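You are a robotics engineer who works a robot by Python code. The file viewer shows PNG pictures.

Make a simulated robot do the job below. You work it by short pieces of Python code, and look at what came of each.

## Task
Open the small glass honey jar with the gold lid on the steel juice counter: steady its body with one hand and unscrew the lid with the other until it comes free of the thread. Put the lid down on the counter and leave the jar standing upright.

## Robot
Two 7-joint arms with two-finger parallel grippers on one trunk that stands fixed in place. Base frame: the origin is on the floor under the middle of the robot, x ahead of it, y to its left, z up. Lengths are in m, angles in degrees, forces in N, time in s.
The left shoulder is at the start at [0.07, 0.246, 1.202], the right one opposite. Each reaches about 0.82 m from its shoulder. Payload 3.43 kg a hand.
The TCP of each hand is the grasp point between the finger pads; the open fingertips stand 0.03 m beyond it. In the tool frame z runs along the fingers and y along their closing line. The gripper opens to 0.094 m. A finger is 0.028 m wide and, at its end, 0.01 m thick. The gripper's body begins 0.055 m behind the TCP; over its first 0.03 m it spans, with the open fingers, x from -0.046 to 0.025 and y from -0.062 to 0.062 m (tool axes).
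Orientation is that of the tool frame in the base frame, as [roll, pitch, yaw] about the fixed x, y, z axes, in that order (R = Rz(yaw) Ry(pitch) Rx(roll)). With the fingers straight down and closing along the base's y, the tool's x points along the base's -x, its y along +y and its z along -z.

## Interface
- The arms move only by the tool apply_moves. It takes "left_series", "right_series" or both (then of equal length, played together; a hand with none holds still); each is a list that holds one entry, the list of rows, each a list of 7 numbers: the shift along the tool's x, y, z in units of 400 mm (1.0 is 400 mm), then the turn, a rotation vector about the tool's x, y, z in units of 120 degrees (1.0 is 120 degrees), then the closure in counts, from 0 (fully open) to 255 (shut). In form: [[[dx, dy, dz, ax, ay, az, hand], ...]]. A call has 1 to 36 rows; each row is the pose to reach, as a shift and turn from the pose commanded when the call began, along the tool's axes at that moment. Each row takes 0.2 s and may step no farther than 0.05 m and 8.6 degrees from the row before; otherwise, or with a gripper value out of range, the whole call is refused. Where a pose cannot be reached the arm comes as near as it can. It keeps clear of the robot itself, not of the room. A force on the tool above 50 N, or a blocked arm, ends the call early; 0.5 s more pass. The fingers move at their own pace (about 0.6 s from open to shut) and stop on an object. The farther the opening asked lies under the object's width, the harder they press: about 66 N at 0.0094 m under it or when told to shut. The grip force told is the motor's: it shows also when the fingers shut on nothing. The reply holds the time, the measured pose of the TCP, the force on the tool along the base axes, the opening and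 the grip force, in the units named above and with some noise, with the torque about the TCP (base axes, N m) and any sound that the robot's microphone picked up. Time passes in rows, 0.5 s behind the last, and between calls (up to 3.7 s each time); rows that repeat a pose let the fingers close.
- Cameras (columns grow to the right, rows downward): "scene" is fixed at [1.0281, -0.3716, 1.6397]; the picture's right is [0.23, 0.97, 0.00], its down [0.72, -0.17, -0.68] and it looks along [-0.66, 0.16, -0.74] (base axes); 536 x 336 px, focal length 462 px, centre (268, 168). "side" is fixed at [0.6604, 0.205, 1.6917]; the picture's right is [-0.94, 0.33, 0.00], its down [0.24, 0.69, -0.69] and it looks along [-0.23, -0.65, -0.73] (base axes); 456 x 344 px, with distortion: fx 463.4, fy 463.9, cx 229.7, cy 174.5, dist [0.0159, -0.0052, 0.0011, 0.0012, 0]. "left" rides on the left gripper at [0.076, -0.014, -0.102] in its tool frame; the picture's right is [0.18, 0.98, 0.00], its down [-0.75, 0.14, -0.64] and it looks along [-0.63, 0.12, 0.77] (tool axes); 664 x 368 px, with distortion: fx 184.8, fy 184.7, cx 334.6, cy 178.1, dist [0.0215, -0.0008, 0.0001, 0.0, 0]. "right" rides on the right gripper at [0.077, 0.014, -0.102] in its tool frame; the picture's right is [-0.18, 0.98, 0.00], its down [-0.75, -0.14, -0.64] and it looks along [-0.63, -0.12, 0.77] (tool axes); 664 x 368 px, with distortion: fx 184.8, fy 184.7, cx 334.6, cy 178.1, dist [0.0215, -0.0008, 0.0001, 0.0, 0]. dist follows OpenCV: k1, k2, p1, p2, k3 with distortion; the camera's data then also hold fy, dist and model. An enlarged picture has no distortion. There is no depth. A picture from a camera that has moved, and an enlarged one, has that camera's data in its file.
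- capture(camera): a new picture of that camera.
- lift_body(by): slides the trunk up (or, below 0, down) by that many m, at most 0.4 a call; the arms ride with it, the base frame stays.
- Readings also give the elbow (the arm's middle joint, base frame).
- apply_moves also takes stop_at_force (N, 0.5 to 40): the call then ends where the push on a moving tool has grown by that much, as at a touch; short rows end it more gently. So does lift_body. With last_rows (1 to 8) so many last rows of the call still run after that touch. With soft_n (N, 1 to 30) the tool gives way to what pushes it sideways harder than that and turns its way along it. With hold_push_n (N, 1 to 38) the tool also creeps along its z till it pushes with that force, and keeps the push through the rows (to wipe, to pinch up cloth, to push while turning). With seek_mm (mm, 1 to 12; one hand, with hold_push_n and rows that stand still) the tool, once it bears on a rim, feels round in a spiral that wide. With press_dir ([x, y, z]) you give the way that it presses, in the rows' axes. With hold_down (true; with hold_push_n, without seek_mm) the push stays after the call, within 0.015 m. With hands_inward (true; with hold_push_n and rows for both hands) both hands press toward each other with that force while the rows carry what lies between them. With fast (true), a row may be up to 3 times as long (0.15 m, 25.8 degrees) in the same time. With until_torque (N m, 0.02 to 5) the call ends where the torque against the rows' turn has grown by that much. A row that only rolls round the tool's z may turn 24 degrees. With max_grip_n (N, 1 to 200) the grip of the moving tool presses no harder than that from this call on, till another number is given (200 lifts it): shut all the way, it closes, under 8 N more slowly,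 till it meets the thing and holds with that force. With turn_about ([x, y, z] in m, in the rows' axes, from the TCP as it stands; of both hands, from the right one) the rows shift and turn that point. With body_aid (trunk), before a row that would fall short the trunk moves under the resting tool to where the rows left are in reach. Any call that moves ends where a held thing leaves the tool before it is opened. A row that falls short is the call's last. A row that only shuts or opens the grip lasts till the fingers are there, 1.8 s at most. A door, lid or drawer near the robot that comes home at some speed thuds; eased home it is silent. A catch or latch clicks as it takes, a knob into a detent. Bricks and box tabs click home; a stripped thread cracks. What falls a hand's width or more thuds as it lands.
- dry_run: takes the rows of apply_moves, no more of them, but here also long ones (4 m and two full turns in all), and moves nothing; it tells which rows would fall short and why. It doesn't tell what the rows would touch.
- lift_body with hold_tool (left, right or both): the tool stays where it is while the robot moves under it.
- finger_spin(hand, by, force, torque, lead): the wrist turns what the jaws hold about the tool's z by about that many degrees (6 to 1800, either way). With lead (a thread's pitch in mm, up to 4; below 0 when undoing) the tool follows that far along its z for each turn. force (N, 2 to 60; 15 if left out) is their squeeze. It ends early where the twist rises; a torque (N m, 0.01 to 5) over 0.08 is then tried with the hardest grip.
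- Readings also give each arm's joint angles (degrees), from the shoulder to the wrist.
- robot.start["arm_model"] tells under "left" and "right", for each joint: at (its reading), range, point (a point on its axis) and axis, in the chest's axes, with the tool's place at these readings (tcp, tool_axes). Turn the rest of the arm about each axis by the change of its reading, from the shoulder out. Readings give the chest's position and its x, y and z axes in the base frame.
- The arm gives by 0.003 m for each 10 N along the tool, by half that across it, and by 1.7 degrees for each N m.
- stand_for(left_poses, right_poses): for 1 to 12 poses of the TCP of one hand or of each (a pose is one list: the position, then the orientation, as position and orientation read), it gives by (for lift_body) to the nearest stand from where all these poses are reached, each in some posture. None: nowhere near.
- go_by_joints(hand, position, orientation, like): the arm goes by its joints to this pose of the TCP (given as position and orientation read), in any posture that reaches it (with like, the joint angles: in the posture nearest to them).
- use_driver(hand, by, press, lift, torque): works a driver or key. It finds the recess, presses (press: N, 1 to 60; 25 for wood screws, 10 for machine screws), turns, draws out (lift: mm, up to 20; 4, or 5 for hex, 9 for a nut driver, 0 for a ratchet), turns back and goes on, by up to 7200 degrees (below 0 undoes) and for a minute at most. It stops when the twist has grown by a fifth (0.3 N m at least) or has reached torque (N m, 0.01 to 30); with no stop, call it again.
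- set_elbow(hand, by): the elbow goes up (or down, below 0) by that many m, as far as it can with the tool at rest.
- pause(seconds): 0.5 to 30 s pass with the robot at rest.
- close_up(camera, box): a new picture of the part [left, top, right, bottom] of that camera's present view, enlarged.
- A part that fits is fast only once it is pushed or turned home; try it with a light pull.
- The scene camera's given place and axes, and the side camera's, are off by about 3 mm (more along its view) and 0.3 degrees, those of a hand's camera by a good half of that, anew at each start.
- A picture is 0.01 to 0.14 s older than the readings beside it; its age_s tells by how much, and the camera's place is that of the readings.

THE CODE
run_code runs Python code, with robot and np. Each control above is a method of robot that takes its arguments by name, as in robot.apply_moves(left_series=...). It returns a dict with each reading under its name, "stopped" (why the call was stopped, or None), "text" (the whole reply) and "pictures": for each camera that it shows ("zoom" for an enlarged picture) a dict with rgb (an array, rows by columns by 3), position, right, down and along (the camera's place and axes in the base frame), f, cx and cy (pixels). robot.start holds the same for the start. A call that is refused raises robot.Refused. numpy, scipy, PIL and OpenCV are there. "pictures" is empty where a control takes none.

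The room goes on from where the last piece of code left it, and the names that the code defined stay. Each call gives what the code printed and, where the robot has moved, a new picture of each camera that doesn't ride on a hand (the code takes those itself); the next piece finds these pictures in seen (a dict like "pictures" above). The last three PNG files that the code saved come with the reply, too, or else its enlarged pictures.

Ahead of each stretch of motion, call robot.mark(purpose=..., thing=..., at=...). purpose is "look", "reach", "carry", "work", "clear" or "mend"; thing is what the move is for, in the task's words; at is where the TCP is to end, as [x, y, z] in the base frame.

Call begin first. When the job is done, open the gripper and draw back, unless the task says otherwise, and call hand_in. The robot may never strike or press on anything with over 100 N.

Request:
begin()

```text
The code runs in /workdir/runs/start0.
t: 0.0
left_position: [0.4247, -0.0051, 1.226]
left_orientation: [-180.0, 0.0, 180.0]
left_wrist_force: [-0.4, -0.2, 0.3]
left_torque: [-0.02, 0.0, -0.04]
left_width: 0.094
left_gripper_force: 0.1
left_joint angles: [134.4, 15.8, 75.0, 90.0, 97.1, 109.3, -146.9]
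left_elbow: [0.2804, 0.2946, 1.3952]
right_position: [0.377, -0.4271, 1.2007]
right_orientation: [180.0, 0.0, 180.0]
right_wrist_force: [0.3, -1.2, 0.7]
right_torque: [-0.01, 0.05, 0.0]
right_width: 0.094
right_gripper_force: 0.2
right_joint angles: [144.2, 87.3, 66.8, 111.2, 31.4, 162.6, 133.9]
right_elbow: [0.104, -0.5348, 1.2286]
trunk travel left (down, up): [-0.782, 0.058]
chest position: [-0.0, 0.0, 1.2021]
chest axes: [[1.0, -0.0004, -0.0001], [0.0004, 1.0, 0.0002], [0.0001, -0.0002, 1.0]]
at 0 s; pictures: scene, side
```

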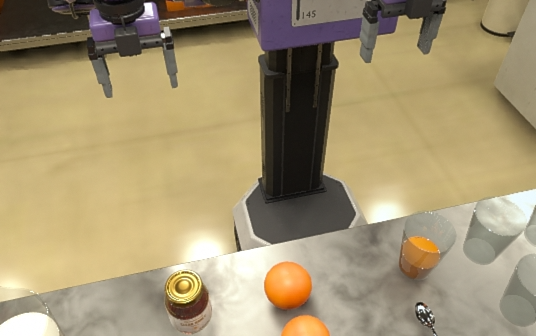

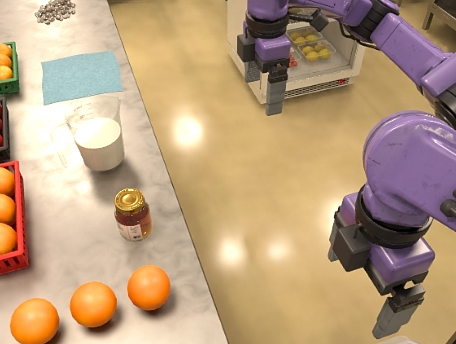

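```python
from PIL import Image
import json
print(robot.start.keys())
print(robot.start['arm_model'])
P={}
for c in ['scene','side','left','right']:
    r=robot.capture(camera=c)
    P[c]=r['pictures'][c]
    print(c,{k:v for k,v in P[c].items() if k!='rgb'})
Image.fromarray(P['left']['rgb']).resize((1328,736)).save('l.png')
Image.fromarray(P['right']['rgb']).resize((1328,736)).save('r.png')
```

```text
dict_keys(['stopped', 'text', 't', 'left_position', 'left_orientation', 'left_wrist_force', 'left_torque', 'left_width', 'left_gripper_force', 'left_joint angles', 'left_elbow', 'right_position', 'right_orientation', 'right_wrist_force', 'right_torque', 'right_width', 'right_gripper_force', 'right_joint angles', 'right_elbow', 'trunk travel left (down, up)', 'chest position', 'chest axes', 'pictures', 'arm_model'])
{'left': {'at': [134.42, 15.77, 74.96, 89.99, 97.14, 109.33, -146.85], 'range': [[-66.0, 170.0], [-23.0, 147.0], [-147.0, 147.0], [2.0, 144.0], [-164.0, 164.0], [-164.0, 164.0], [-172.0, 172.0]], 'point': [[0.0699, 0.1773, 0.0], [0.0699, 0.2465, 0.0], [0.1296, 0.2701, 0.0585], [0.2798, 0.2976, 0.195], [0.3397, 0.2062, 0.2149], [0.4236, -0.0051, 0.2145], [0.4237, -0.0052, 0.1595]], 'axis': [[0.0, -1.0, 0.0002], [-0.7, 0.0001, 0.7141], [-0.6873, -0.2718, -0.6736], [0.6257, 0.2496, -0.7391], [-0.3691, 0.9294, 0.0014], [0.4732, 0.7253, 0.5], [-0.0003, 0.0004, 1.0]], 'slides': [False, False, False, False, False, False, False], 'tcp': [0.4237, -0.0052, 0.0245], 'tool_axes': [[-1.0, -0.0002, -0.0003], [-0.0002, 1.0, -0.0004], [0.0003, -0.0004, -1.0]]}, 'right': {'at': [144.2, 87.3, 66.79, 111.17, 31.44, 162.65, 133.93], 'range': [[-66.0, 170.0], [-23.0, 147.0], [-147.0, 147.0], [2.0, 144.0], [-164.0, 164.0], [-164.0, 164.0], [-172.0, 172.0]], 'point': [[0.0699, -0.1768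, 0.0001], [0.0699, -0.2461, 0.0001], [0.0723, -0.3328, 0.0035], [0.1032, -0.534, 0.0265], [0.1976, -0.5182, 0.0829], [0.377, -0.427, 0.1887], [0.377, -0.427, 0.1337]], 'axis': [[0.0, -1.0, 0.0002], [0.8111, -0.0001, -0.5849], [0.0275, -0.9989, 0.0383], [-0.5152, 0.0187, 0.8569], [0.7889, 0.4011, 0.4656], [0.6239, 0.6005, -0.5002], [0.0001, -0.0002, -1.0]], 'slides': [False, False, False, False, False, False, False], 'tcp': [0.3771, -0.427, -0.0013], 'tool_axes': [[-1.0, 0.0003, -0.0001], [0.0003, 1.0, -0.0002], [0.0001, -0.0002, -1.0]]}}
scene {'position': array([ 1.0281, -0.3716,  1.6397]), 'right': array([0.2342, 0.9722, 0.    ]), 'down': array([ 0.7162, -0.1725, -0.6763]), 'along': array([-0.6575,  0.1584, -0.7366]), 'f': 461.6, 'cx': 268.0, 'cy': 168.0, 'age_s': 0.08}
side {'position': array([0.6604, 0.205 , 1.6917]), 'right': array([-0.9434,  0.3317,  0.    ]), 'down': array([ 0.2415,  0.6868, -0.6856]), 'along': array([-0.2274, -0.6468, -0.728 ]), 'f': 463.4, 'cx': 229.7, 'cy': 174.5, 'fy': 463.9, 'dist': array([ 0.0159, -0.0052,  0.0011,  0.0012,  0.    ]), 'model': 'radial', 'age_s': 0.09}
left {'position': array([ 0.3473, -0.0195,  1.3284]), 'right': array([-1.830e-01,  9.831e-01,  4.000e-04]), 'down': array([0.7536, 0.14  , 0.6423]), 'along': array([ 0.6314,  0.1178, -0.7665]), 'f': 184.8, 'cx': 334.6, 'cy': 178.1, 'fy': 184.7, 'dist': array([ 0.0215, -0.0008,  0.0001,  0.    ,  0.    ]), 'model': 'radial', 'age_s': 0.025}
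right {'position': array([ 0.3   , -0.4145,  1.3018]), 'right': array([ 1.842e-01,  9.829e-01, -5.000e-04]), 'down': array([ 0.753 , -0.1408,  0.6428]), 'along': array([ 0.6317, -0.1187, -0.7661]), 'f': 184.8, 'cx': 334.6, 'cy': 178.1, 'fy': 184.7, 'dist': array([ 0.0215, -0.0008,  0.0001,  0.    ,  0.    ]), 'model': 'radial', 'age_s': 0.028}
at 0 s; pictures: l.png, r.png
```

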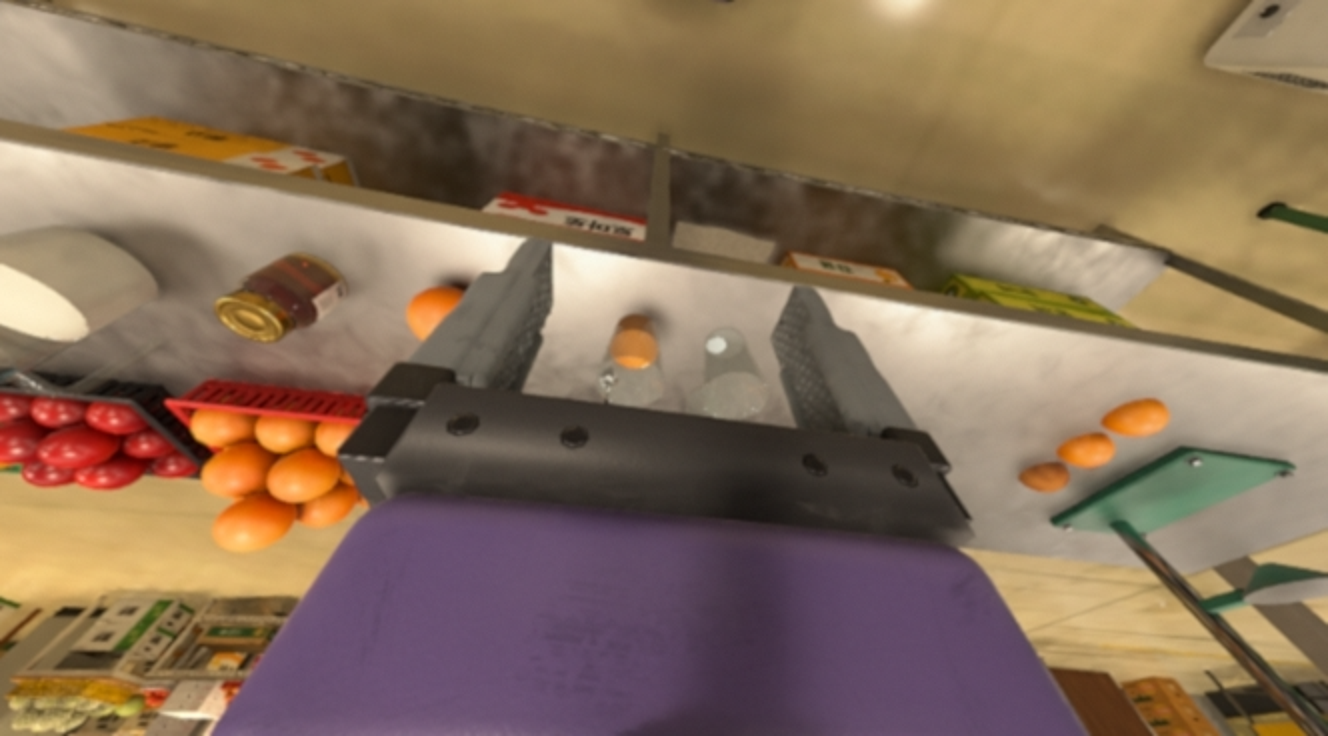

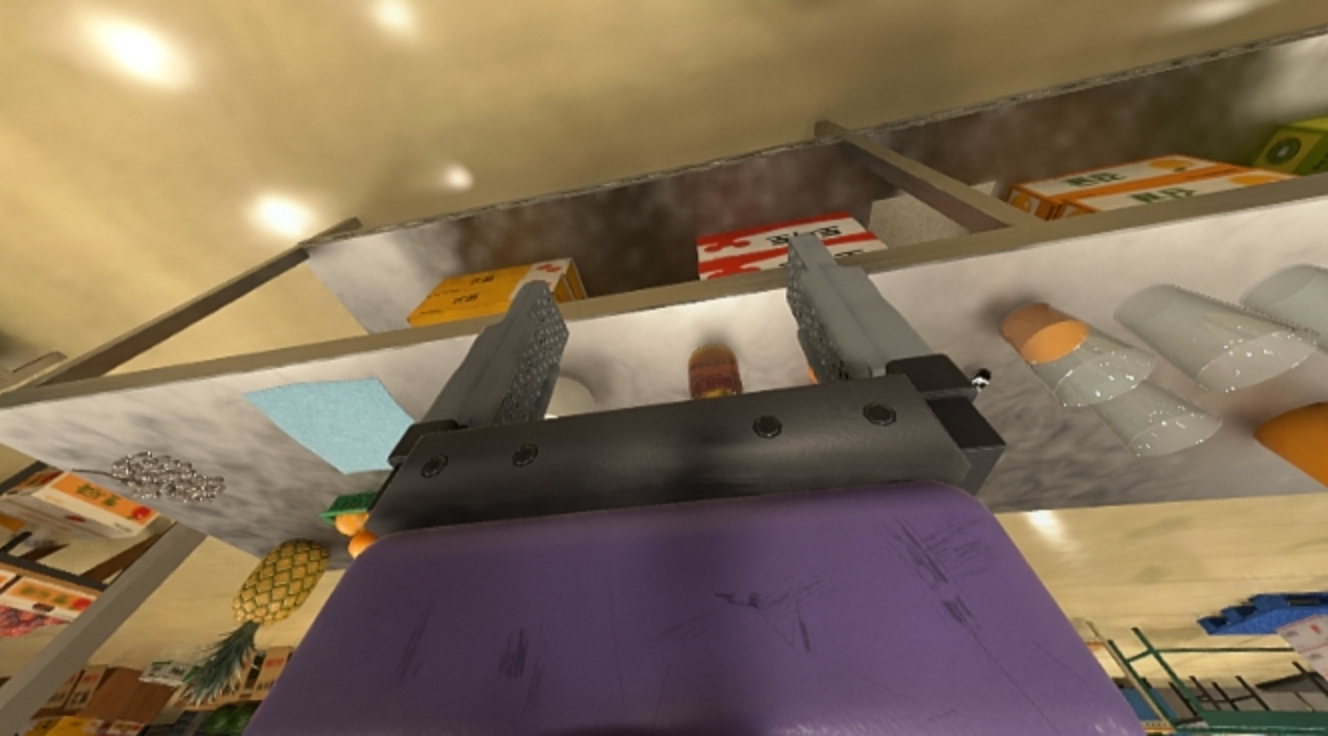

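```python
z1=robot.close_up(camera='scene',box=[143,256,233,336])['pictures']['zoom']
z2=robot.close_up(camera='side',box=[92,175,172,255])['pictures']['zoom']
for z in (z1,z2): print(z['rgb'].shape,{k:v for k,v in z.items() if k!='rgb'})
Image.fromarray(z1['rgb']).save('z1.png');Image.fromarray(z2['rgb']).save('z2.png')
```

```text
(336, 536, 3) {'position': array([ 1.0281, -0.3716,  1.6397]), 'right': array([0.2342, 0.9722, 0.    ]), 'down': array([ 0.7162, -0.1725, -0.6763]), 'along': array([-0.6575,  0.1584, -0.7366]), 'f': 1938.6, 'cx': 604.0, 'cy': -369.6, 'age_s': 0.08}
(347, 456, 3) {'position': array([0.6604, 0.205 , 1.6917]), 'right': array([-0.9434,  0.3317,  0.    ]), 'down': array([ 0.2415,  0.6868, -0.6856]), 'along': array([-0.2274, -0.6468, -0.728 ]), 'f': 2013.3, 'cx': 652.2, 'cy': -2.2, 'age_s': 0.09}
at 0 s; pictures: z1.png, z2.png
```

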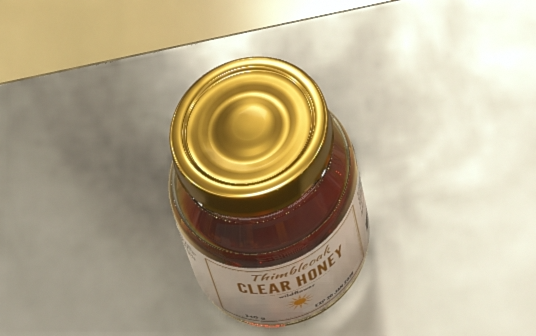

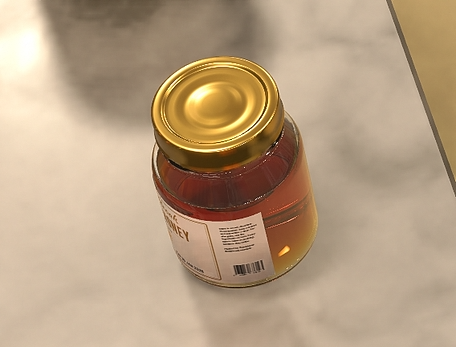

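```python
import cv2
from scipy.spatial.transform import Rotation as Rot, Slerp
from PIL import ImageDraw
def ray(p,u,v):
    fy=p.get('fy',p['f'])
    if 'dist' in p:
        K=np.array([[p['f'],0,p['cx']],[0,fy,p['cy']],[0,0,1.]])
        x,y=cv2.undistortPoints(np.array([[[u,v]]],float),K,np.array(p['dist'],float))[0,0]
    else: x,y=(u-p['cx'])/p['f'],(v-p['cy'])/fy
    d=x*np.array(p['right'])+y*np.array(p['down'])+np.array(p['along'])
    return np.array(p['position']),d/np.linalg.norm(d)
def proj(p,X):
    X=np.atleast_2d(X)-p['position']
    c=np.stack([X@p['right'],X@p['down'],X@p['along']],1)
    x=c[:,0]/c[:,2];y=c[:,1]/c[:,2]
    if 'dist' in p:
        k1,k2,p1,p2,k3=p['dist'];r2=x*x+y*y;s=1+k1*r2+k2*r2**2+k3*r2**3
        x,y=x*s+2*p1*x*y+p2*(r2+2*x*x),y*s+p1*(r2+2*y*y)+2*p2*x*y
    return np.stack([p['f']*x+p['cx'],p.get('fy',p['f'])*y+p['cy']],1)
def tri(rays):
    A=np.zeros((3,3));b=np.zeros(3)
    for o,d in rays:
        M=np.eye(3)-np.outer(d,d);A+=M;b+=M@o
    X=np.linalg.solve(A,b)
    return X,[np.linalg.norm(np.cross(X-o,d)) for o,d in rays]
def onz(p,u,v,z):
    o,d=ray(p,u,v);return o+d*(z-o[2])/d[2]
print(tri([ray(z1,249,127),ray(z2,215,101)]))
print(tri([ray(z1,249,127),ray(z2,215,101),ray(P['left'],249/2,318/2)]))
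print('orange',tri([ray(P['scene'],288,285),ray(P['side'],149,287)]))
print('orange2',tri([ray(P['scene'],305,339),ray(P['side'],94,304)]))
def circ(c,r,n=90):
    a=np.linspace(0,2*np.pi,n);return np.array(c)+np.stack([r*np.cos(a),r*np.sin(a),0*a],1)
def overlay(p,curves,name,s=2):
    im=Image.fromarray(p['rgb']).resize((p['rgb'].shape[1]*s,p['rgb'].shape[0]*s),Image.LANCZOS);d=ImageDraw.Draw(im)
    for cv in curves:
        uv=proj(p,cv)*s
        d.line([tuple(q) for q in uv],fill=(0,255,255),width=1)
    im.save(name)
overlay(z1,[],'z1.png',3);overlay(z2,[],'z2.png',3)
```

```text
(array([ 0.65442781, -0.41956565,  0.98992641]), [np.float64(0.004518137399378115), np.float64(0.004518137399378168)])
(array([ 0.65469865, -0.41939465,  0.99069802]), [np.float64(0.004587377832430471), np.float64(0.004476489683530953), np.float64(0.0003874767648355941)])
orange (array([ 0.65968891, -0.25093308,  0.92948071]), [np.float64(0.004250710857237409), np.float64(0.00425071085723717)])
orange2 (array([ 0.75813894, -0.24953663,  0.93282651]), [np.float64(0.002850099809409255), np.float64(0.002850099809409208)])
at 0 s; pictures: z1.png, z2.png
```

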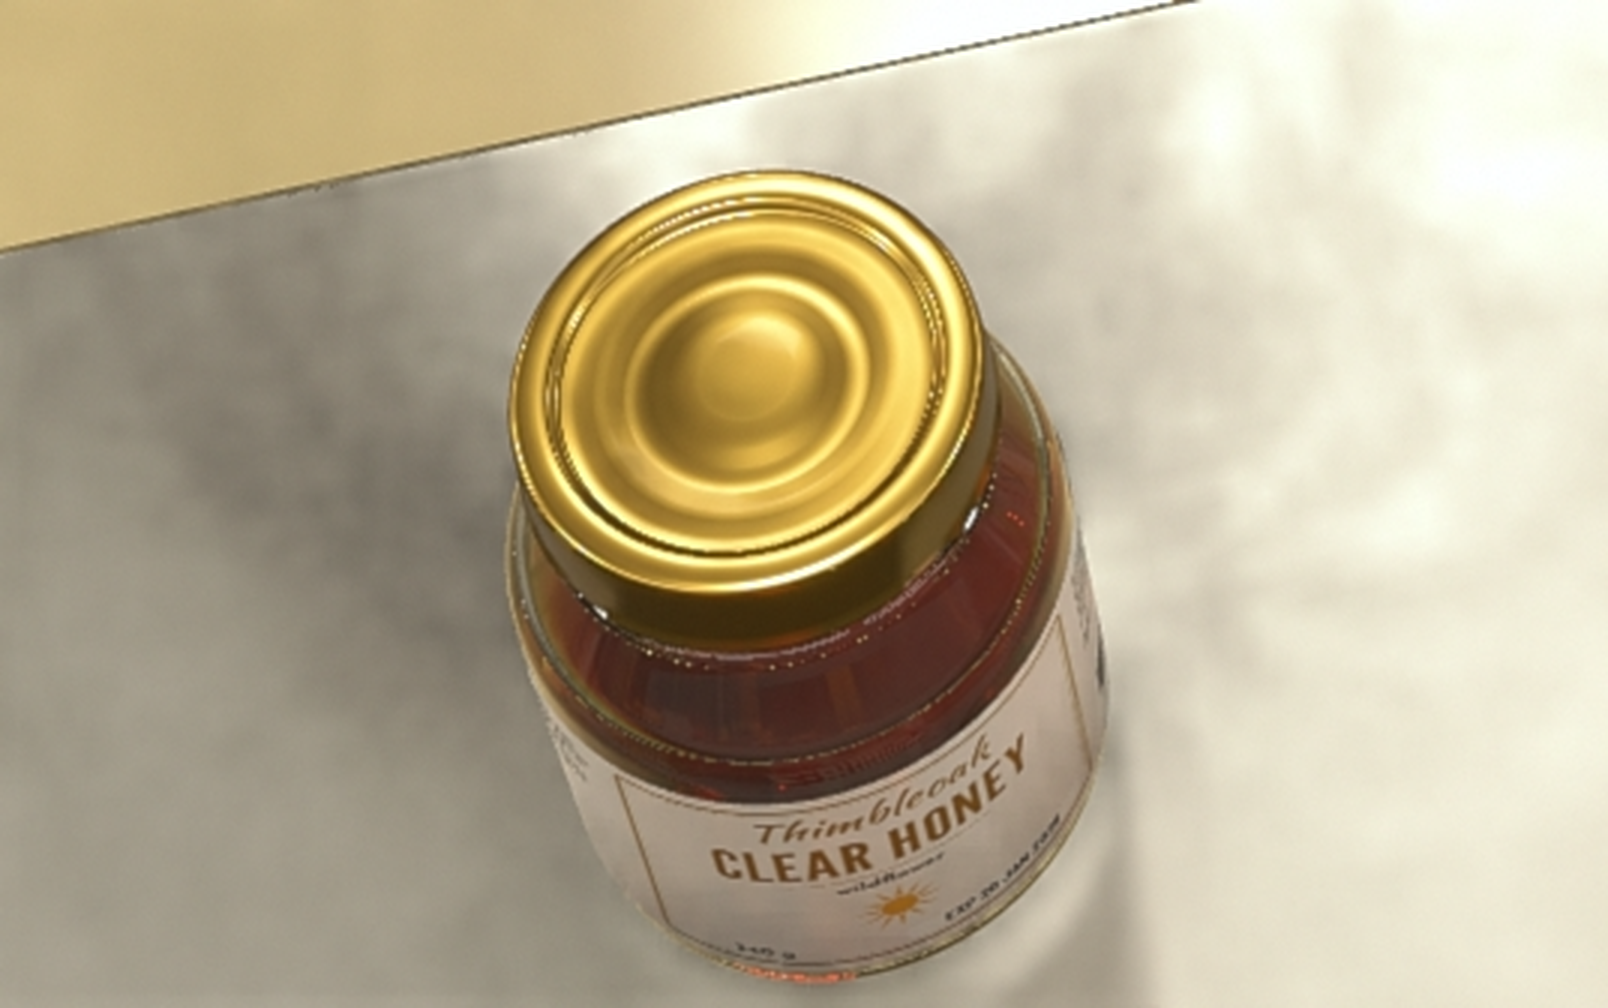

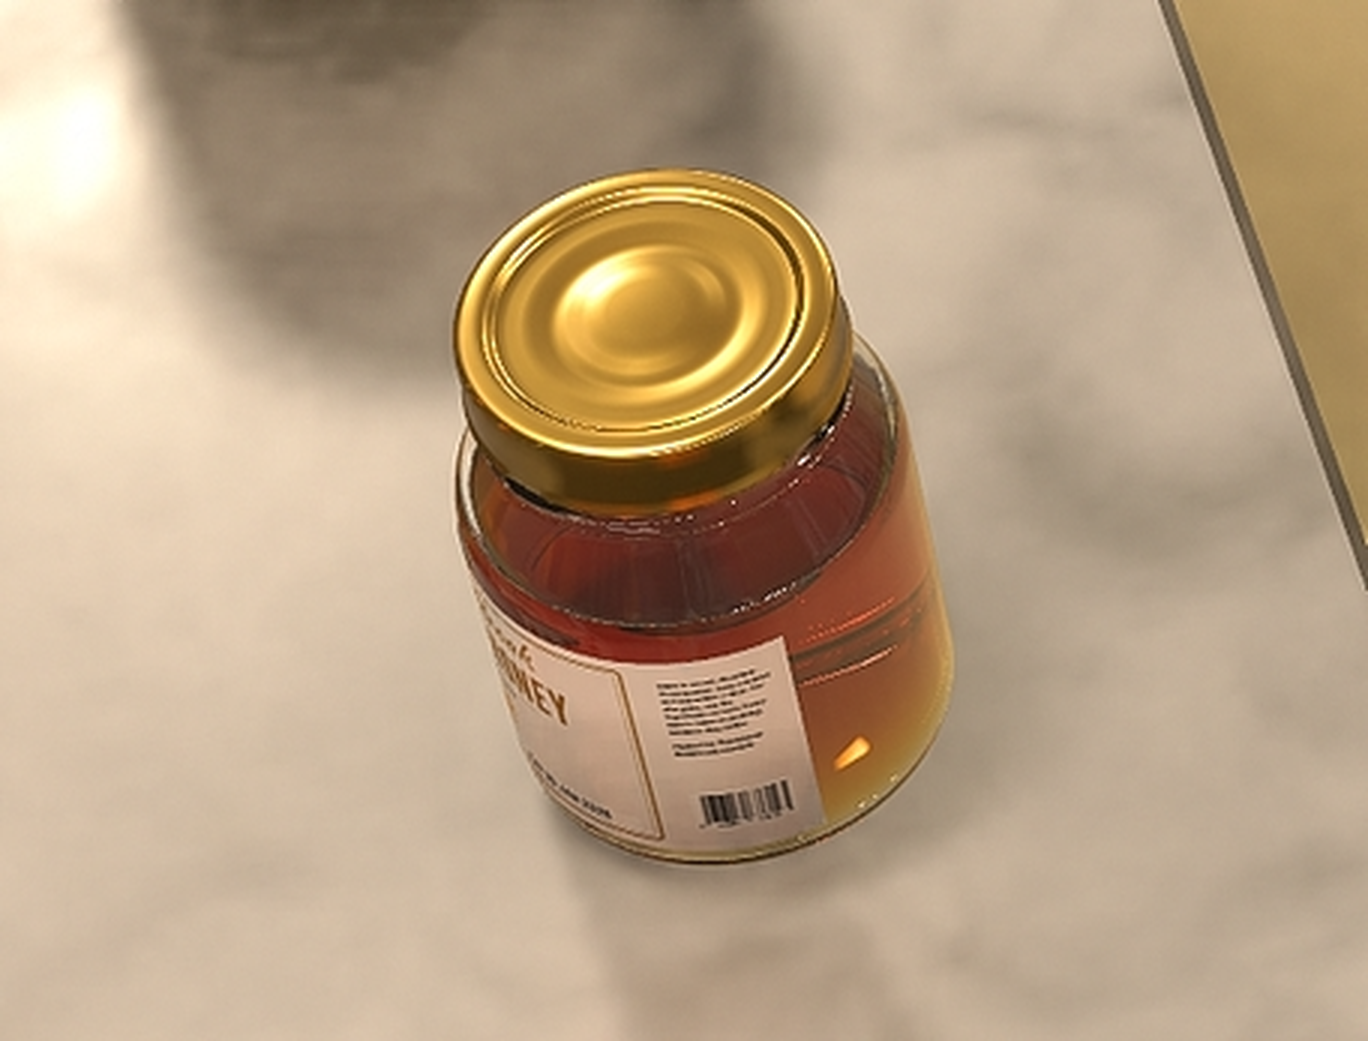

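```python
z3=robot.close_up(camera='left',box=[85,115,195,180])['pictures']['zoom']
z4=robot.close_up(camera='right',box=[302,150,412,212])['pictures']['zoom']
def jar(cx,cy,zt,z0,rl=0.030,rb=0.037,hl=0.014,zs=None):
    zs=zs or zt-0.035
    return [circ([cx,cy,zt],rl),circ([cx,cy,zt-hl],rl),circ([cx,cy,zs],rb),circ([cx,cy,z0],rb)]
J=jar(0.6547,-0.4194,0.990,0.895)
overlay(z3,J,'z3.png');overlay(z4,J,'z4.png');overlay(z2,J,'z2.png')
```

```text
at 0 s; pictures: z3.png, z4.png, z2.png
```

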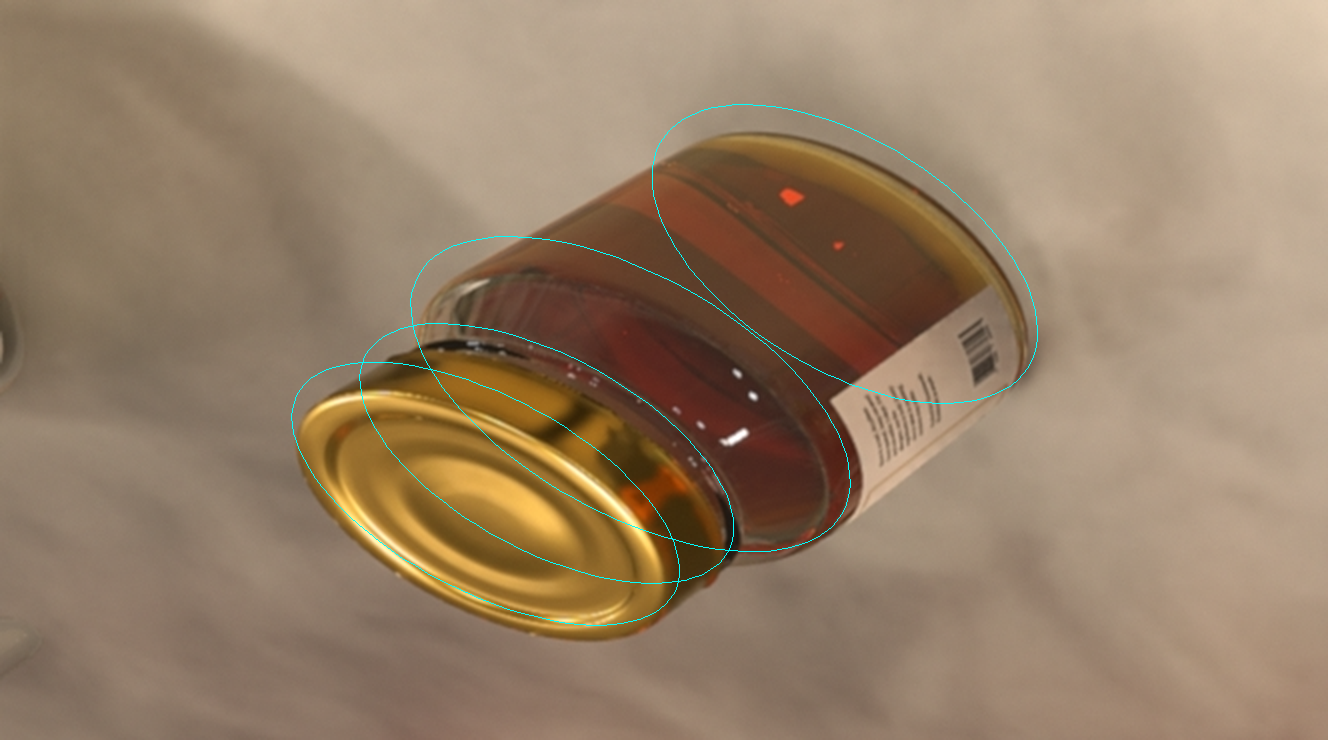

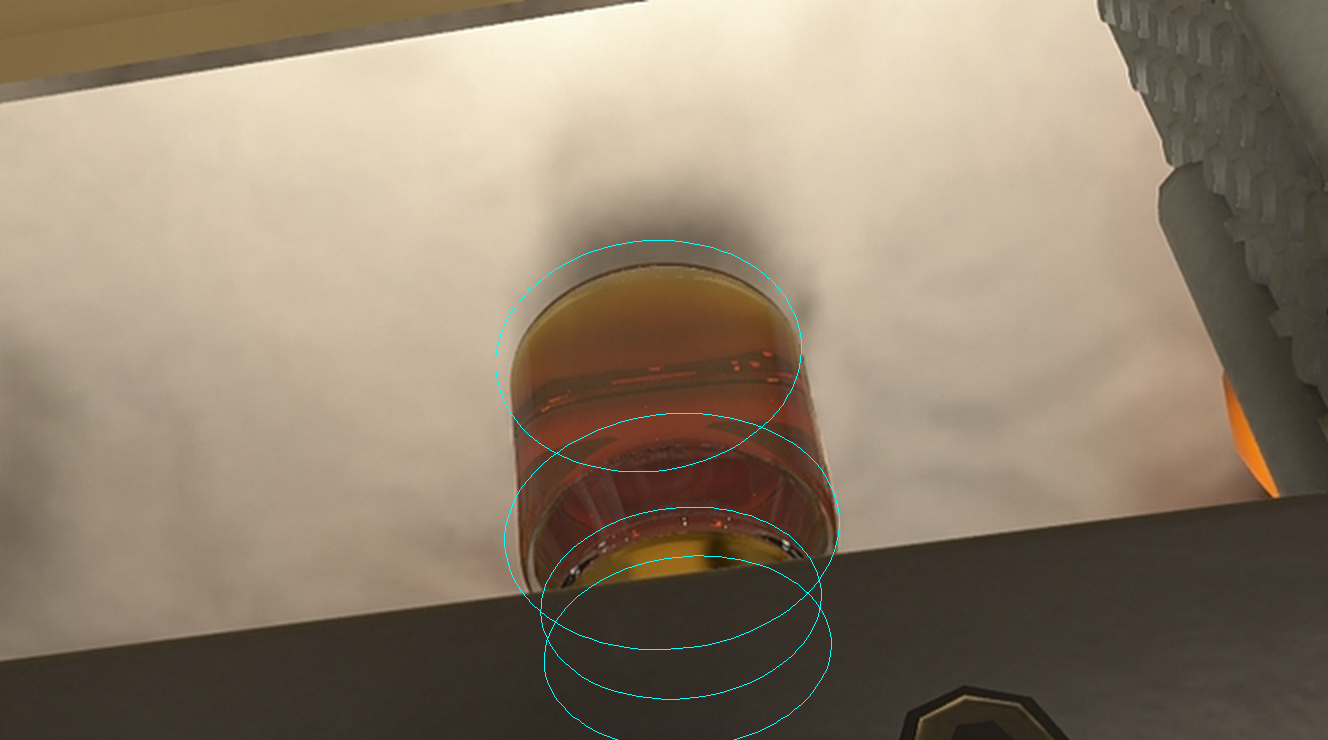

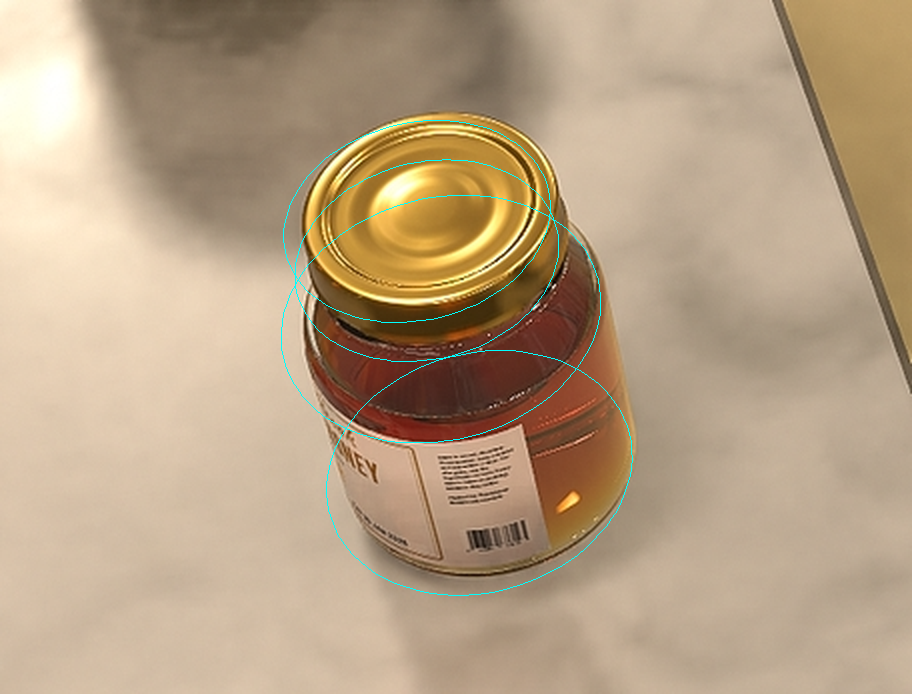

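```python
from scipy.optimize import least_squares
def pert(p,e):
    q=dict(p);R=Rot.from_rotvec(e[3:]).as_matrix()
    q['position']=p['position']+e[:3]
    for k in('right','down','along'):q[k]=R@p[k]
    return q
cams=[z1,z2,z3,z4];sc=[3,3,2,2];sg=[1,1,.6,.6]
top={0:(747,381),1:(646,313),2:(487,518)}
base={0:[(800,982),(1000,917),(690,952)],1:[(720,864),(600,838),(880,813),(945,722)],2:[(750,132),(900,178),(1000,277),(1028,345)],3:[(665,263),(560,298),(760,290)]}
sil={0:[(545,715),(590,835),(1085,550)],1:[(475,585),(520,745),(915,450),(945,600)],2:[(520,238),(640,174),(900,484),(980,418)],3:[(513,430),(519,540),(808,380),(828,480)]}
lidb={0:[(700,652),(850,628),(960,535),(600,605)],1:[(620,517),(750,487),(520,485),(825,420)],2:[(470,351),(600,401),(700,482)],3:[(690,531),(620,548),(760,538)]}
lidsil={0:[(520,480),(990,340)],1:[(462,390),(848,315)],2:[(360,372),(690,596)]}
def res(x):
    cx,cy,zt,z0,rb,rl,zl=x[:7];r=[]
    for i,p in enumerate(cams):
        e=x[7+6*i:13+6*i];q=pert(p,e);s=sc[i]
        r+=list(e[:3]/(0.003*sg[i]))+list(e[3:]/(np.radians(.3)*sg[i]))
        if i in top: r+=list((onz(q,top[i][0]/s,top[i][1]/s,zt)[:2]-[cx,cy])/0.0005)
        for u,v in base[i]: r.append((np.linalg.norm(onz(q,u/s,v/s,z0)[:2]-[cx,cy])-rb)/0.0005)
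        for u,v in lidb[i]: r.append((np.linalg.norm(onz(q,u/s,v/s,zl)[:2]-[cx,cy])-rl)/0.0005)
        for L,rr in((sil,rb),(lidsil,rl)):
            for u,v in L.get(i,[]):
                o,d=ray(q,u/s,v/s);n=np.array([-d[1],d[0]]);n/=np.linalg.norm(n)
                r.append((abs(n@([cx,cy]-o[:2]))-rr)/0.0005)
    return r
s=least_squares(res,np.r_[.655,-.42,.99,.9,.035,.029,.98,np.zeros(24)])
print(s.x[:7].round(4),s.cost, np.sqrt(np.diag(np.linalg.inv(s.jac.T@s.jac)))[:7].round(4))
E={c:s.x[7+6*i:13+6*i] for i,c in enumerate(['scene','side','left','right'])}
Q={c:pert(P[c],E[c]) for c in P}
zc=s.x[3]-0.002
for c,pts in {'scene':[(60,288),(240,251),(536,188)],'side':[(108,0),(229,344)],'left':[(0,69),(330,129),(660,184)],'right':[(0,203),(340,152),(660,98)]}.items():
    print(c,'edge',[onz(Q[c],u,v,zc).round(3) for u,v in pts])
for n,uv in {'juice':(416,265),'g2':(480,250),'g4':(520,310),'spoon':(424,314)}.items(): print(n,onz(Q['scene'],*uv,zc).round(3))
print('jug',onz(Q['side'],104,155,zc))
a=robot.close_up(camera='side',box=[210,0,340,125])['pictures']['zoom']
b=robot.close_up(camera='side',box=[290,170,456,344])['pictures']['zoom']
c=robot.close_up(camera='scene',box=[60,0,220,105])['pictures']['zoom']
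overlay(a,[],'a.png');overlay(b,[],'b.png');overlay(c,[],'c.png')
```

```text
[ 0.6567 -0.4181  0.9928  0.8988  0.0354  0.0291  0.9797] 11.947178057752453 [0.002  0.0018 0.0024 0.0029 0.0002 0.0002 0.0025]
scene edge [array([ 0.554, -0.638,  0.897]), array([ 0.554, -0.314,  0.897]), array([0.548, 0.321, 0.897])]
side edge [array([ 0.55 , -1.469,  0.897]), array([ 0.553, -0.117,  0.897])]
left edge [array([ 0.548, -0.648,  0.897]), array([0.547, 0.006, 0.897]), array([0.547, 0.997, 0.897])]
right edge [array([ 0.543, -1.494,  0.897]), array([ 0.55 , -0.448,  0.897]), array([0.547, 0.206, 0.897])]
juice [ 0.659 -0.006  0.897]
g2 [0.657 0.125 0.897]
g4 [0.781 0.127 0.897]
spoon [ 0.749 -0.035  0.897]
jug [ 0.68760874 -0.66426153  0.8968232 ]
at 0 s; pictures: a.png, b.png, c.png
```

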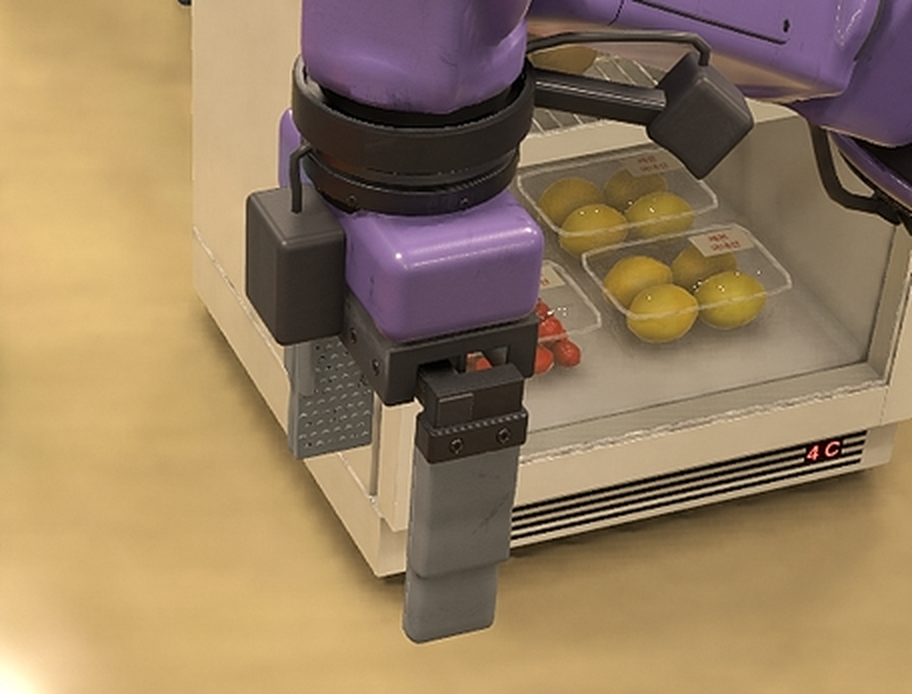

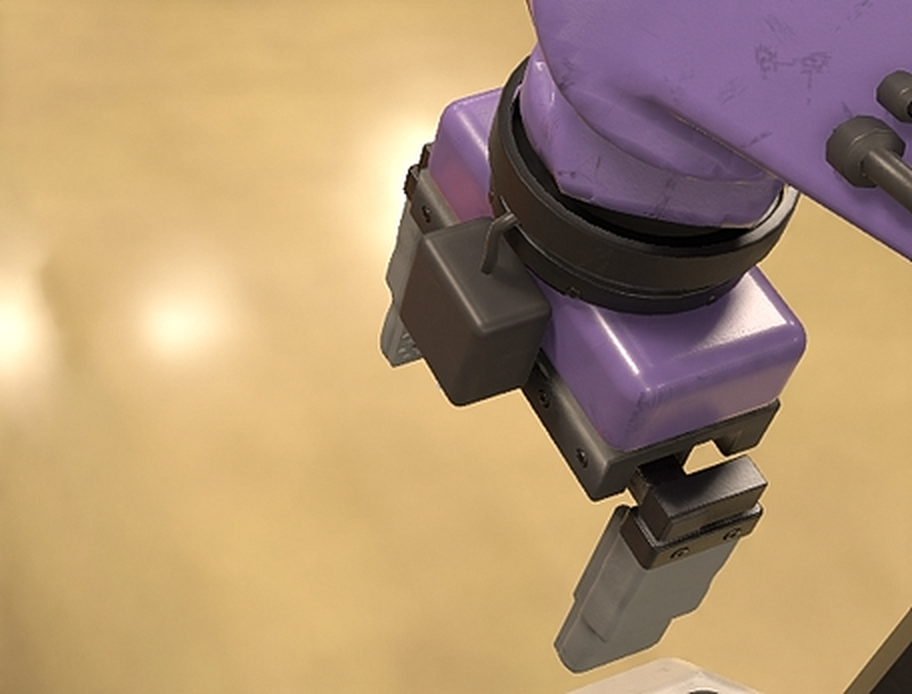

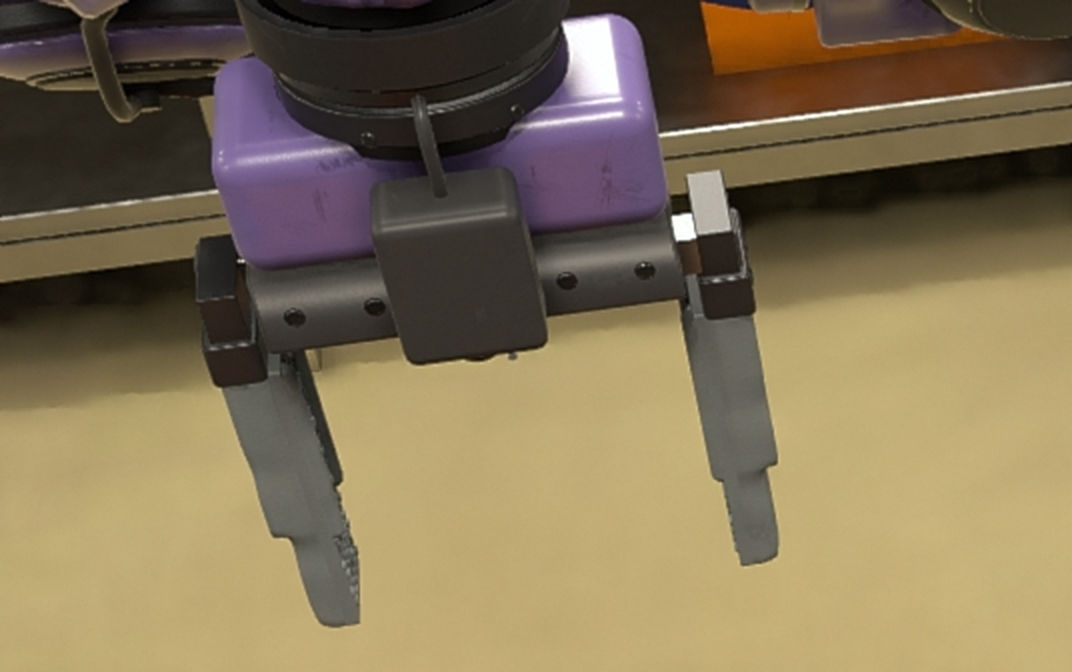

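```python
def Rof(o): return Rot.from_euler('xyz',o,degrees=True)
CMD={h:(np.array(robot.start[h+'_position']),Rof(robot.start[h+'_orientation'])) for h in('left','right')}
def rows(h,poses):
    p0,R0=CMD[h];out=[];prev=np.zeros(3)
    for p,R,g in poses:
        d=R0.inv().apply(np.array(p)-p0)/0.4
        rv=(R0.inv()*R).as_rotvec();n=np.linalg.norm(rv)
        if n>1e-6:
            c=[rv*(1+k*2*np.pi/n) for k in(-1,0,1)];rv=min(c,key=lambda v:np.linalg.norm(v-prev))
        prev=rv
        out.append([float(v) for v in d]+[float(v) for v in np.degrees(rv)/120]+[int(round(g))])
    return [out]
def steps(h,poses):
    L=[CMD[h]]+[(p,R) for p,R,g in poses]
    return max(np.linalg.norm(np.array(b[0])-a[0]) for a,b in zip(L,L[1:])),max(np.degrees((a[1].inv()*b[1]).magnitude()) for a,b in zip(L,L[1:]))
def move(left=None,right=None,**kw):
    a={}
    if left:a['left_series']=rows('left',left)
    if right:a['right_series']=rows('right',right)
    r=robot.apply_moves(**a,**kw)
    for h,ps in(('left',left),('right',right)):
        if ps: CMD[h]=(np.array(ps[-1][0]),ps[-1][1]) if not r['stopped'] else (np.array(r[h+'_position']),Rof(r[h+'_orientation']))
    print(r['text']);return r
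def ease(n,a=0.2):
    t=np.arange(1,n+1)/n;v=1/(1-a)
    return np.where(t<a,v*t*t/(2*a),np.where(t>1-a,1-v*(1-t)**2/(2*a),v*(t-a/2)))
def bez(pts,s):
    pts=[np.array(p,float) for p in pts]
    while len(pts)>1: pts=[a*(1-s)+b*s for a,b in zip(pts,pts[1:])]
    return pts[0]
RD=Rof([180,0,180])
Rz=lambda a:Rot.from_euler('z',a,degrees=True)
Ry=lambda a:Rot.from_euler('y',a,degrees=True)
JAR=np.array([0.6567,-0.4181,0.944])
for yaw in (0,15):
  for sgn in(-1,1):
    RS=Rz(yaw)*Ry(-82)*RD*Rz(180)
    zt_=RS.apply([0,0,1]);G=JAR-0.008*zt_;PRE=G-0.085*zt_
    p0=CMD['right'][0]
    path=[(bez([p0,p0+[0.06,0,-0.08],PRE-0.09*zt_+[0,0,0.02],PRE],s),Rz(yaw*s)*Ry(-82*s)*RD*Rz(sgn*180*s),0) for s in ease(29,.12)]
    W=np.array([0.56,-0.10,0.974])-0.008*zt_
    print(yaw,sgn,steps('right',path),RS.as_matrix().round(2).T)
    print(robot.dry_run(right_series=rows('right',path+[(G,RS,0),(G+[-0.09,0.05,0.03],RS,0),(W,RS,0)]))['text'])
print(robot.dry_run(left_series=rows('left',[([0.56,-0.1,1.10],RD,0),([0.56,-0.1,1.04],RD,0)]+[([0.56,-0.1,1.04],Rz(a)*RD,0) for a in range(30,361,30)]))['text'])
```

```text
0 -1 (np.float64(0.01309442014174528), np.float64(7.7498590831543)) [[ 0.14 -0.    0.99]
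 [ 0.   -1.   -0.  ]
 [ 0.99  0.   -0.14]]
right hand would fall short: row 30, 31, 32 (row 30: joint 1 at its end (1 is at the shoulder); short by 0.066 m and 0.0 degrees; another posture of the arm reaches the last pose; with body_aid the robot looks for a place from which the rows are in reach)
0 1 (np.float64(0.01309442014174528), np.float64(7.749859083154304)) [[ 0.14 -0.    0.99]
 [ 0.   -1.   -0.  ]
 [ 0.99  0.   -0.14]]
right hand would fall short: row 5, 6, 7, 8, 9, 10, 11, 12, 13, 14, 15, 16, 17, 18, 19, 20, 21, 22, 23, 24, 25, 26, 27, 28, 29, 30, 31, 32 (row 5: joint 7 at its end (1 is at the shoulder); short by 0.005 m and 3.0 degrees; another posture of the arm reaches the last pose; with body_aid the robot looks for a place from which the rows are in reach)
15 -1 (np.float64(0.01333429347255898), np.float64(8.28245918594864)) [[ 0.13  0.04  0.99]
 [ 0.26 -0.97 -0.  ]
 [ 0.96  0.26 -0.14]]
right hand would fall short: row 30, 31, 32 (row 30: joint 1 at its end (1 is at the shoulder); short by 0.071 m and 0.0 degrees; another posture of the arm reaches the last pose; with body_aid the robot looks for a place from which the rows are in reach)
15 1 (np.float64(0.01333429347255898), np.float64(7.615708780386298)) [[ 0.13  0.04  0.99]
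 [ 0.26 -0.97 -0.  ]
 [ 0.96  0.26 -0.14]]
right hand would fall short: row 6, 7, 8, 9, 10, 11, 12, 13, 14, 15, 16, 17, 18, 19, 20, 21, 22, 23, 24, 25, 26, 27, 28, 29, 30, 31, 32 (row 6: joint 1, 7 at its end (1 is at the shoulder); short by 0.013 m and 7.0 degrees; another posture of the arm reaches the last pose; with body_aid the robot looks for a place from which the rows are in reach)
every row is in reach
at 0 s; pictures: scene, side
```

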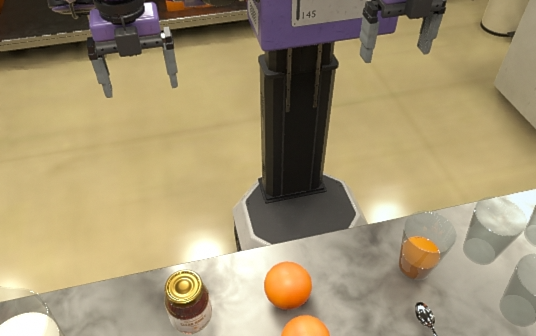

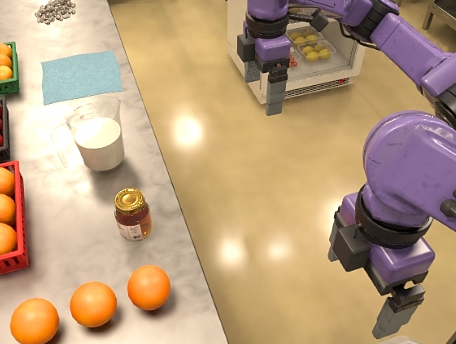

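```python
AM=robot.start['arm_model'];CH=np.array([0,0,1.2021])
def fk(h,q,ch=None):
    m=AM[h];R=np.eye(3);t=np.zeros(3);pts=[];ch=CH if ch is None else ch
    for i in range(7):
        a=np.array(m['axis'][i]);a=a/np.linalg.norm(a);p=np.array(m['point'][i])
        pts.append(R@p+t+ch)
        Ri=Rot.from_rotvec(a*np.radians(q[i]-m['at'][i])).as_matrix()
        t=R@(p-Ri@p)+t;R=R@Ri
    return R@np.array(m['tcp'])+t+ch,Rot.from_matrix(R@np.array(m['tool_axes']).T),pts
def ik(h,p,R,q0,w=1e-4,ch=None):
    lo,hi=np.array(AM[h]['range']).T
    def f(q):
        a,b,_=fk(h,q,ch);return np.r_[(a-p)*5,(b*R.inv()).as_rotvec(),w*(q-q0)]
    s=least_squares(f,np.clip(q0,lo+.1,hi-.1),bounds=(lo,hi),x_scale=50,max_nfev=60)
    return s.x,np.linalg.norm(s.fun[:6])
rng=np.random.default_rng(0)
RS=Ry(-82)*RD*Rz(180);zt_=RS.apply([0,0,1]);G=JAR-0.008*zt_;PRE=G-0.085*zt_;W=np.array([0.56,-0.10,0.974])-0.008*zt_
lo,hi=np.array(AM['right']['range']).T
for nm,p in(('PRE',PRE),('G',G),('W',W)):
    S=[]
    for k in range(16):
        q,e=ik('right',p,RS,rng.uniform(lo,hi),1e-5)
        if e<2e-3:S.append(q)
    print(nm)
    for q in sorted(S,key=lambda q:q[0]):print(q.round(0),fk('right',q)[2][3].round(2))
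q=np.array(robot.start['right_joint angles'])
p0=CMD['right'][0]
path=[(bez([p0,p0+[0.06,0,-0.08],PRE-0.09*zt_+[0,0,0.02],PRE],s),Ry(-82*s)*RD*Rz(-180*s),0) for s in ease(29,.12)]
for i,(p,R,g) in enumerate(path):
    q,e=ik('right',p,R,q)
    if i%3==1:print(i,q.round(0),round(e,4),fk('right',q)[2][3].round(2))
```

```text
PRE
[  3.  80. 146. 109. -60.  36. 118.] [ 0.1  -0.53  1.14]
[ 11.  81. 136. 109. 139. -37. -41.] [ 0.1  -0.53  1.14]
[ 60.  84.  84. 109. -62.  43. 125.] [ 0.12 -0.53  1.17]
[ 76.  83.  67. 109. 140. -44. -31.] [ 0.13 -0.53  1.18]
[  91.  -23.  -51.  109. -141. -102.   86.] [ 0.35 -0.15  1.19]
[ 102.  -12.  -38.  109.  -36.  103. -172.] [ 0.36 -0.2   1.24]
[ 102.  -12.  -38.  109.  -36.  103. -172.] [ 0.36 -0.2   1.24]
[124.  64.   6. 109. -64.  62. 139.] [ 0.19 -0.5   1.25]
[164. 127.   1. 109. -29.  17.  73.] [ 0.05 -0.48  1.03]
[164. 122.  -2. 109. 151. -20. -84.] [ 0.06 -0.49  1.05]
[170. 107. -17. 109. 139. -30. -54.] [ 0.08 -0.52  1.11]
G
[ 18.  60. 145.  90. 143. -20. -69.] [ 0.14 -0.49  1.06]
[ 23.  62. 138.  90. -51.  22. 107.] [ 0.15 -0.49  1.07]
[ 35.  67. 121.  90. -56.  28. 117.] [ 0.16 -0.5   1.1 ]
[ 52.  69. 100.  90. -58.  33. 124.] [ 0.18 -0.51  1.13]
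[ 72.  69.  75.  90. 140. -38. -29.] [ 0.19 -0.51  1.15]
[  81.  -23.  -63.   90.  -12.   83. -143.] [ 0.34 -0.16  1.15]
[  94.  -14.  -44.   90. -155.  -85.   70.] [ 0.36 -0.2   1.2 ]
[110.  47.  15.  90. 156. -60.   4.] [ 0.27 -0.45  1.25]
[111.  45.  13.  90. -56.  61. 152.] [ 0.27 -0.45  1.25]
[112.  26.  -5.  90. -49.  73. 165.] [ 0.32 -0.38  1.27]
W
[ 22.  32. 125. 116. 162. -73. -85.] [ 0.18 -0.38  0.97]
[ 26.  35. 121. 116. 164. -76. -80.] [ 0.2  -0.39  0.98]
[ 26.  35. 121. 116. 164. -76. -80.] [ 0.2  -0.39  0.98]
[ 33.  38. 113. 116. -58.  81.  60.] [ 0.22 -0.4   1.  ]
[ 114.    5.   28.  116. -138. -102.    4.] [ 0.34 -0.26  1.3 ]
[ 118.   -3.   23.  116. -133.  -99.   11.] [ 0.34 -0.22  1.32]
[119.  -4.  23. 116. -14.  99. 131.] [ 0.34 -0.21  1.32]
1 [143.  88.  67. 112.  36. 156. 135.] 0.0 [ 0.1  -0.53  1.22]
4 [143.  93.  65. 117.  45. 136. 132.] 0.0 [ 0.09 -0.54  1.2 ]
7 [142. 100.  62. 123.  48. 117. 121.] 0.0 [ 0.07 -0.54  1.18]
10 [140. 106.  57. 127.  47. 100. 108.] 0.0 [ 0.05 -0.53  1.15]
13 [137. 111.  52. 130.  44.  82.  94.] 0.0 [ 0.03 -0.52  1.13]
16 [134. 114.  45. 130.  38.  62.  83.] 0.0 [ 0.01 -0.52  1.12]
19 [133. 113.  36. 127.  27.  43.  79.] 0.0 [ 0.02 -0.52  1.12]
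22 [144. 114.  19. 121.   5.  30.  79.] 0.0 [ 0.03 -0.52  1.1 ]
25 [159. 123.   5. 113. -15.  21.  70.] 0.0 [ 0.04 -0.49  1.05]
28 [164. 129.   2. 109. -23.  16.  66.] 0.0 [ 0.05 -0.47  1.02]
at 0 s; pictures: none, as the robot has not moved
```

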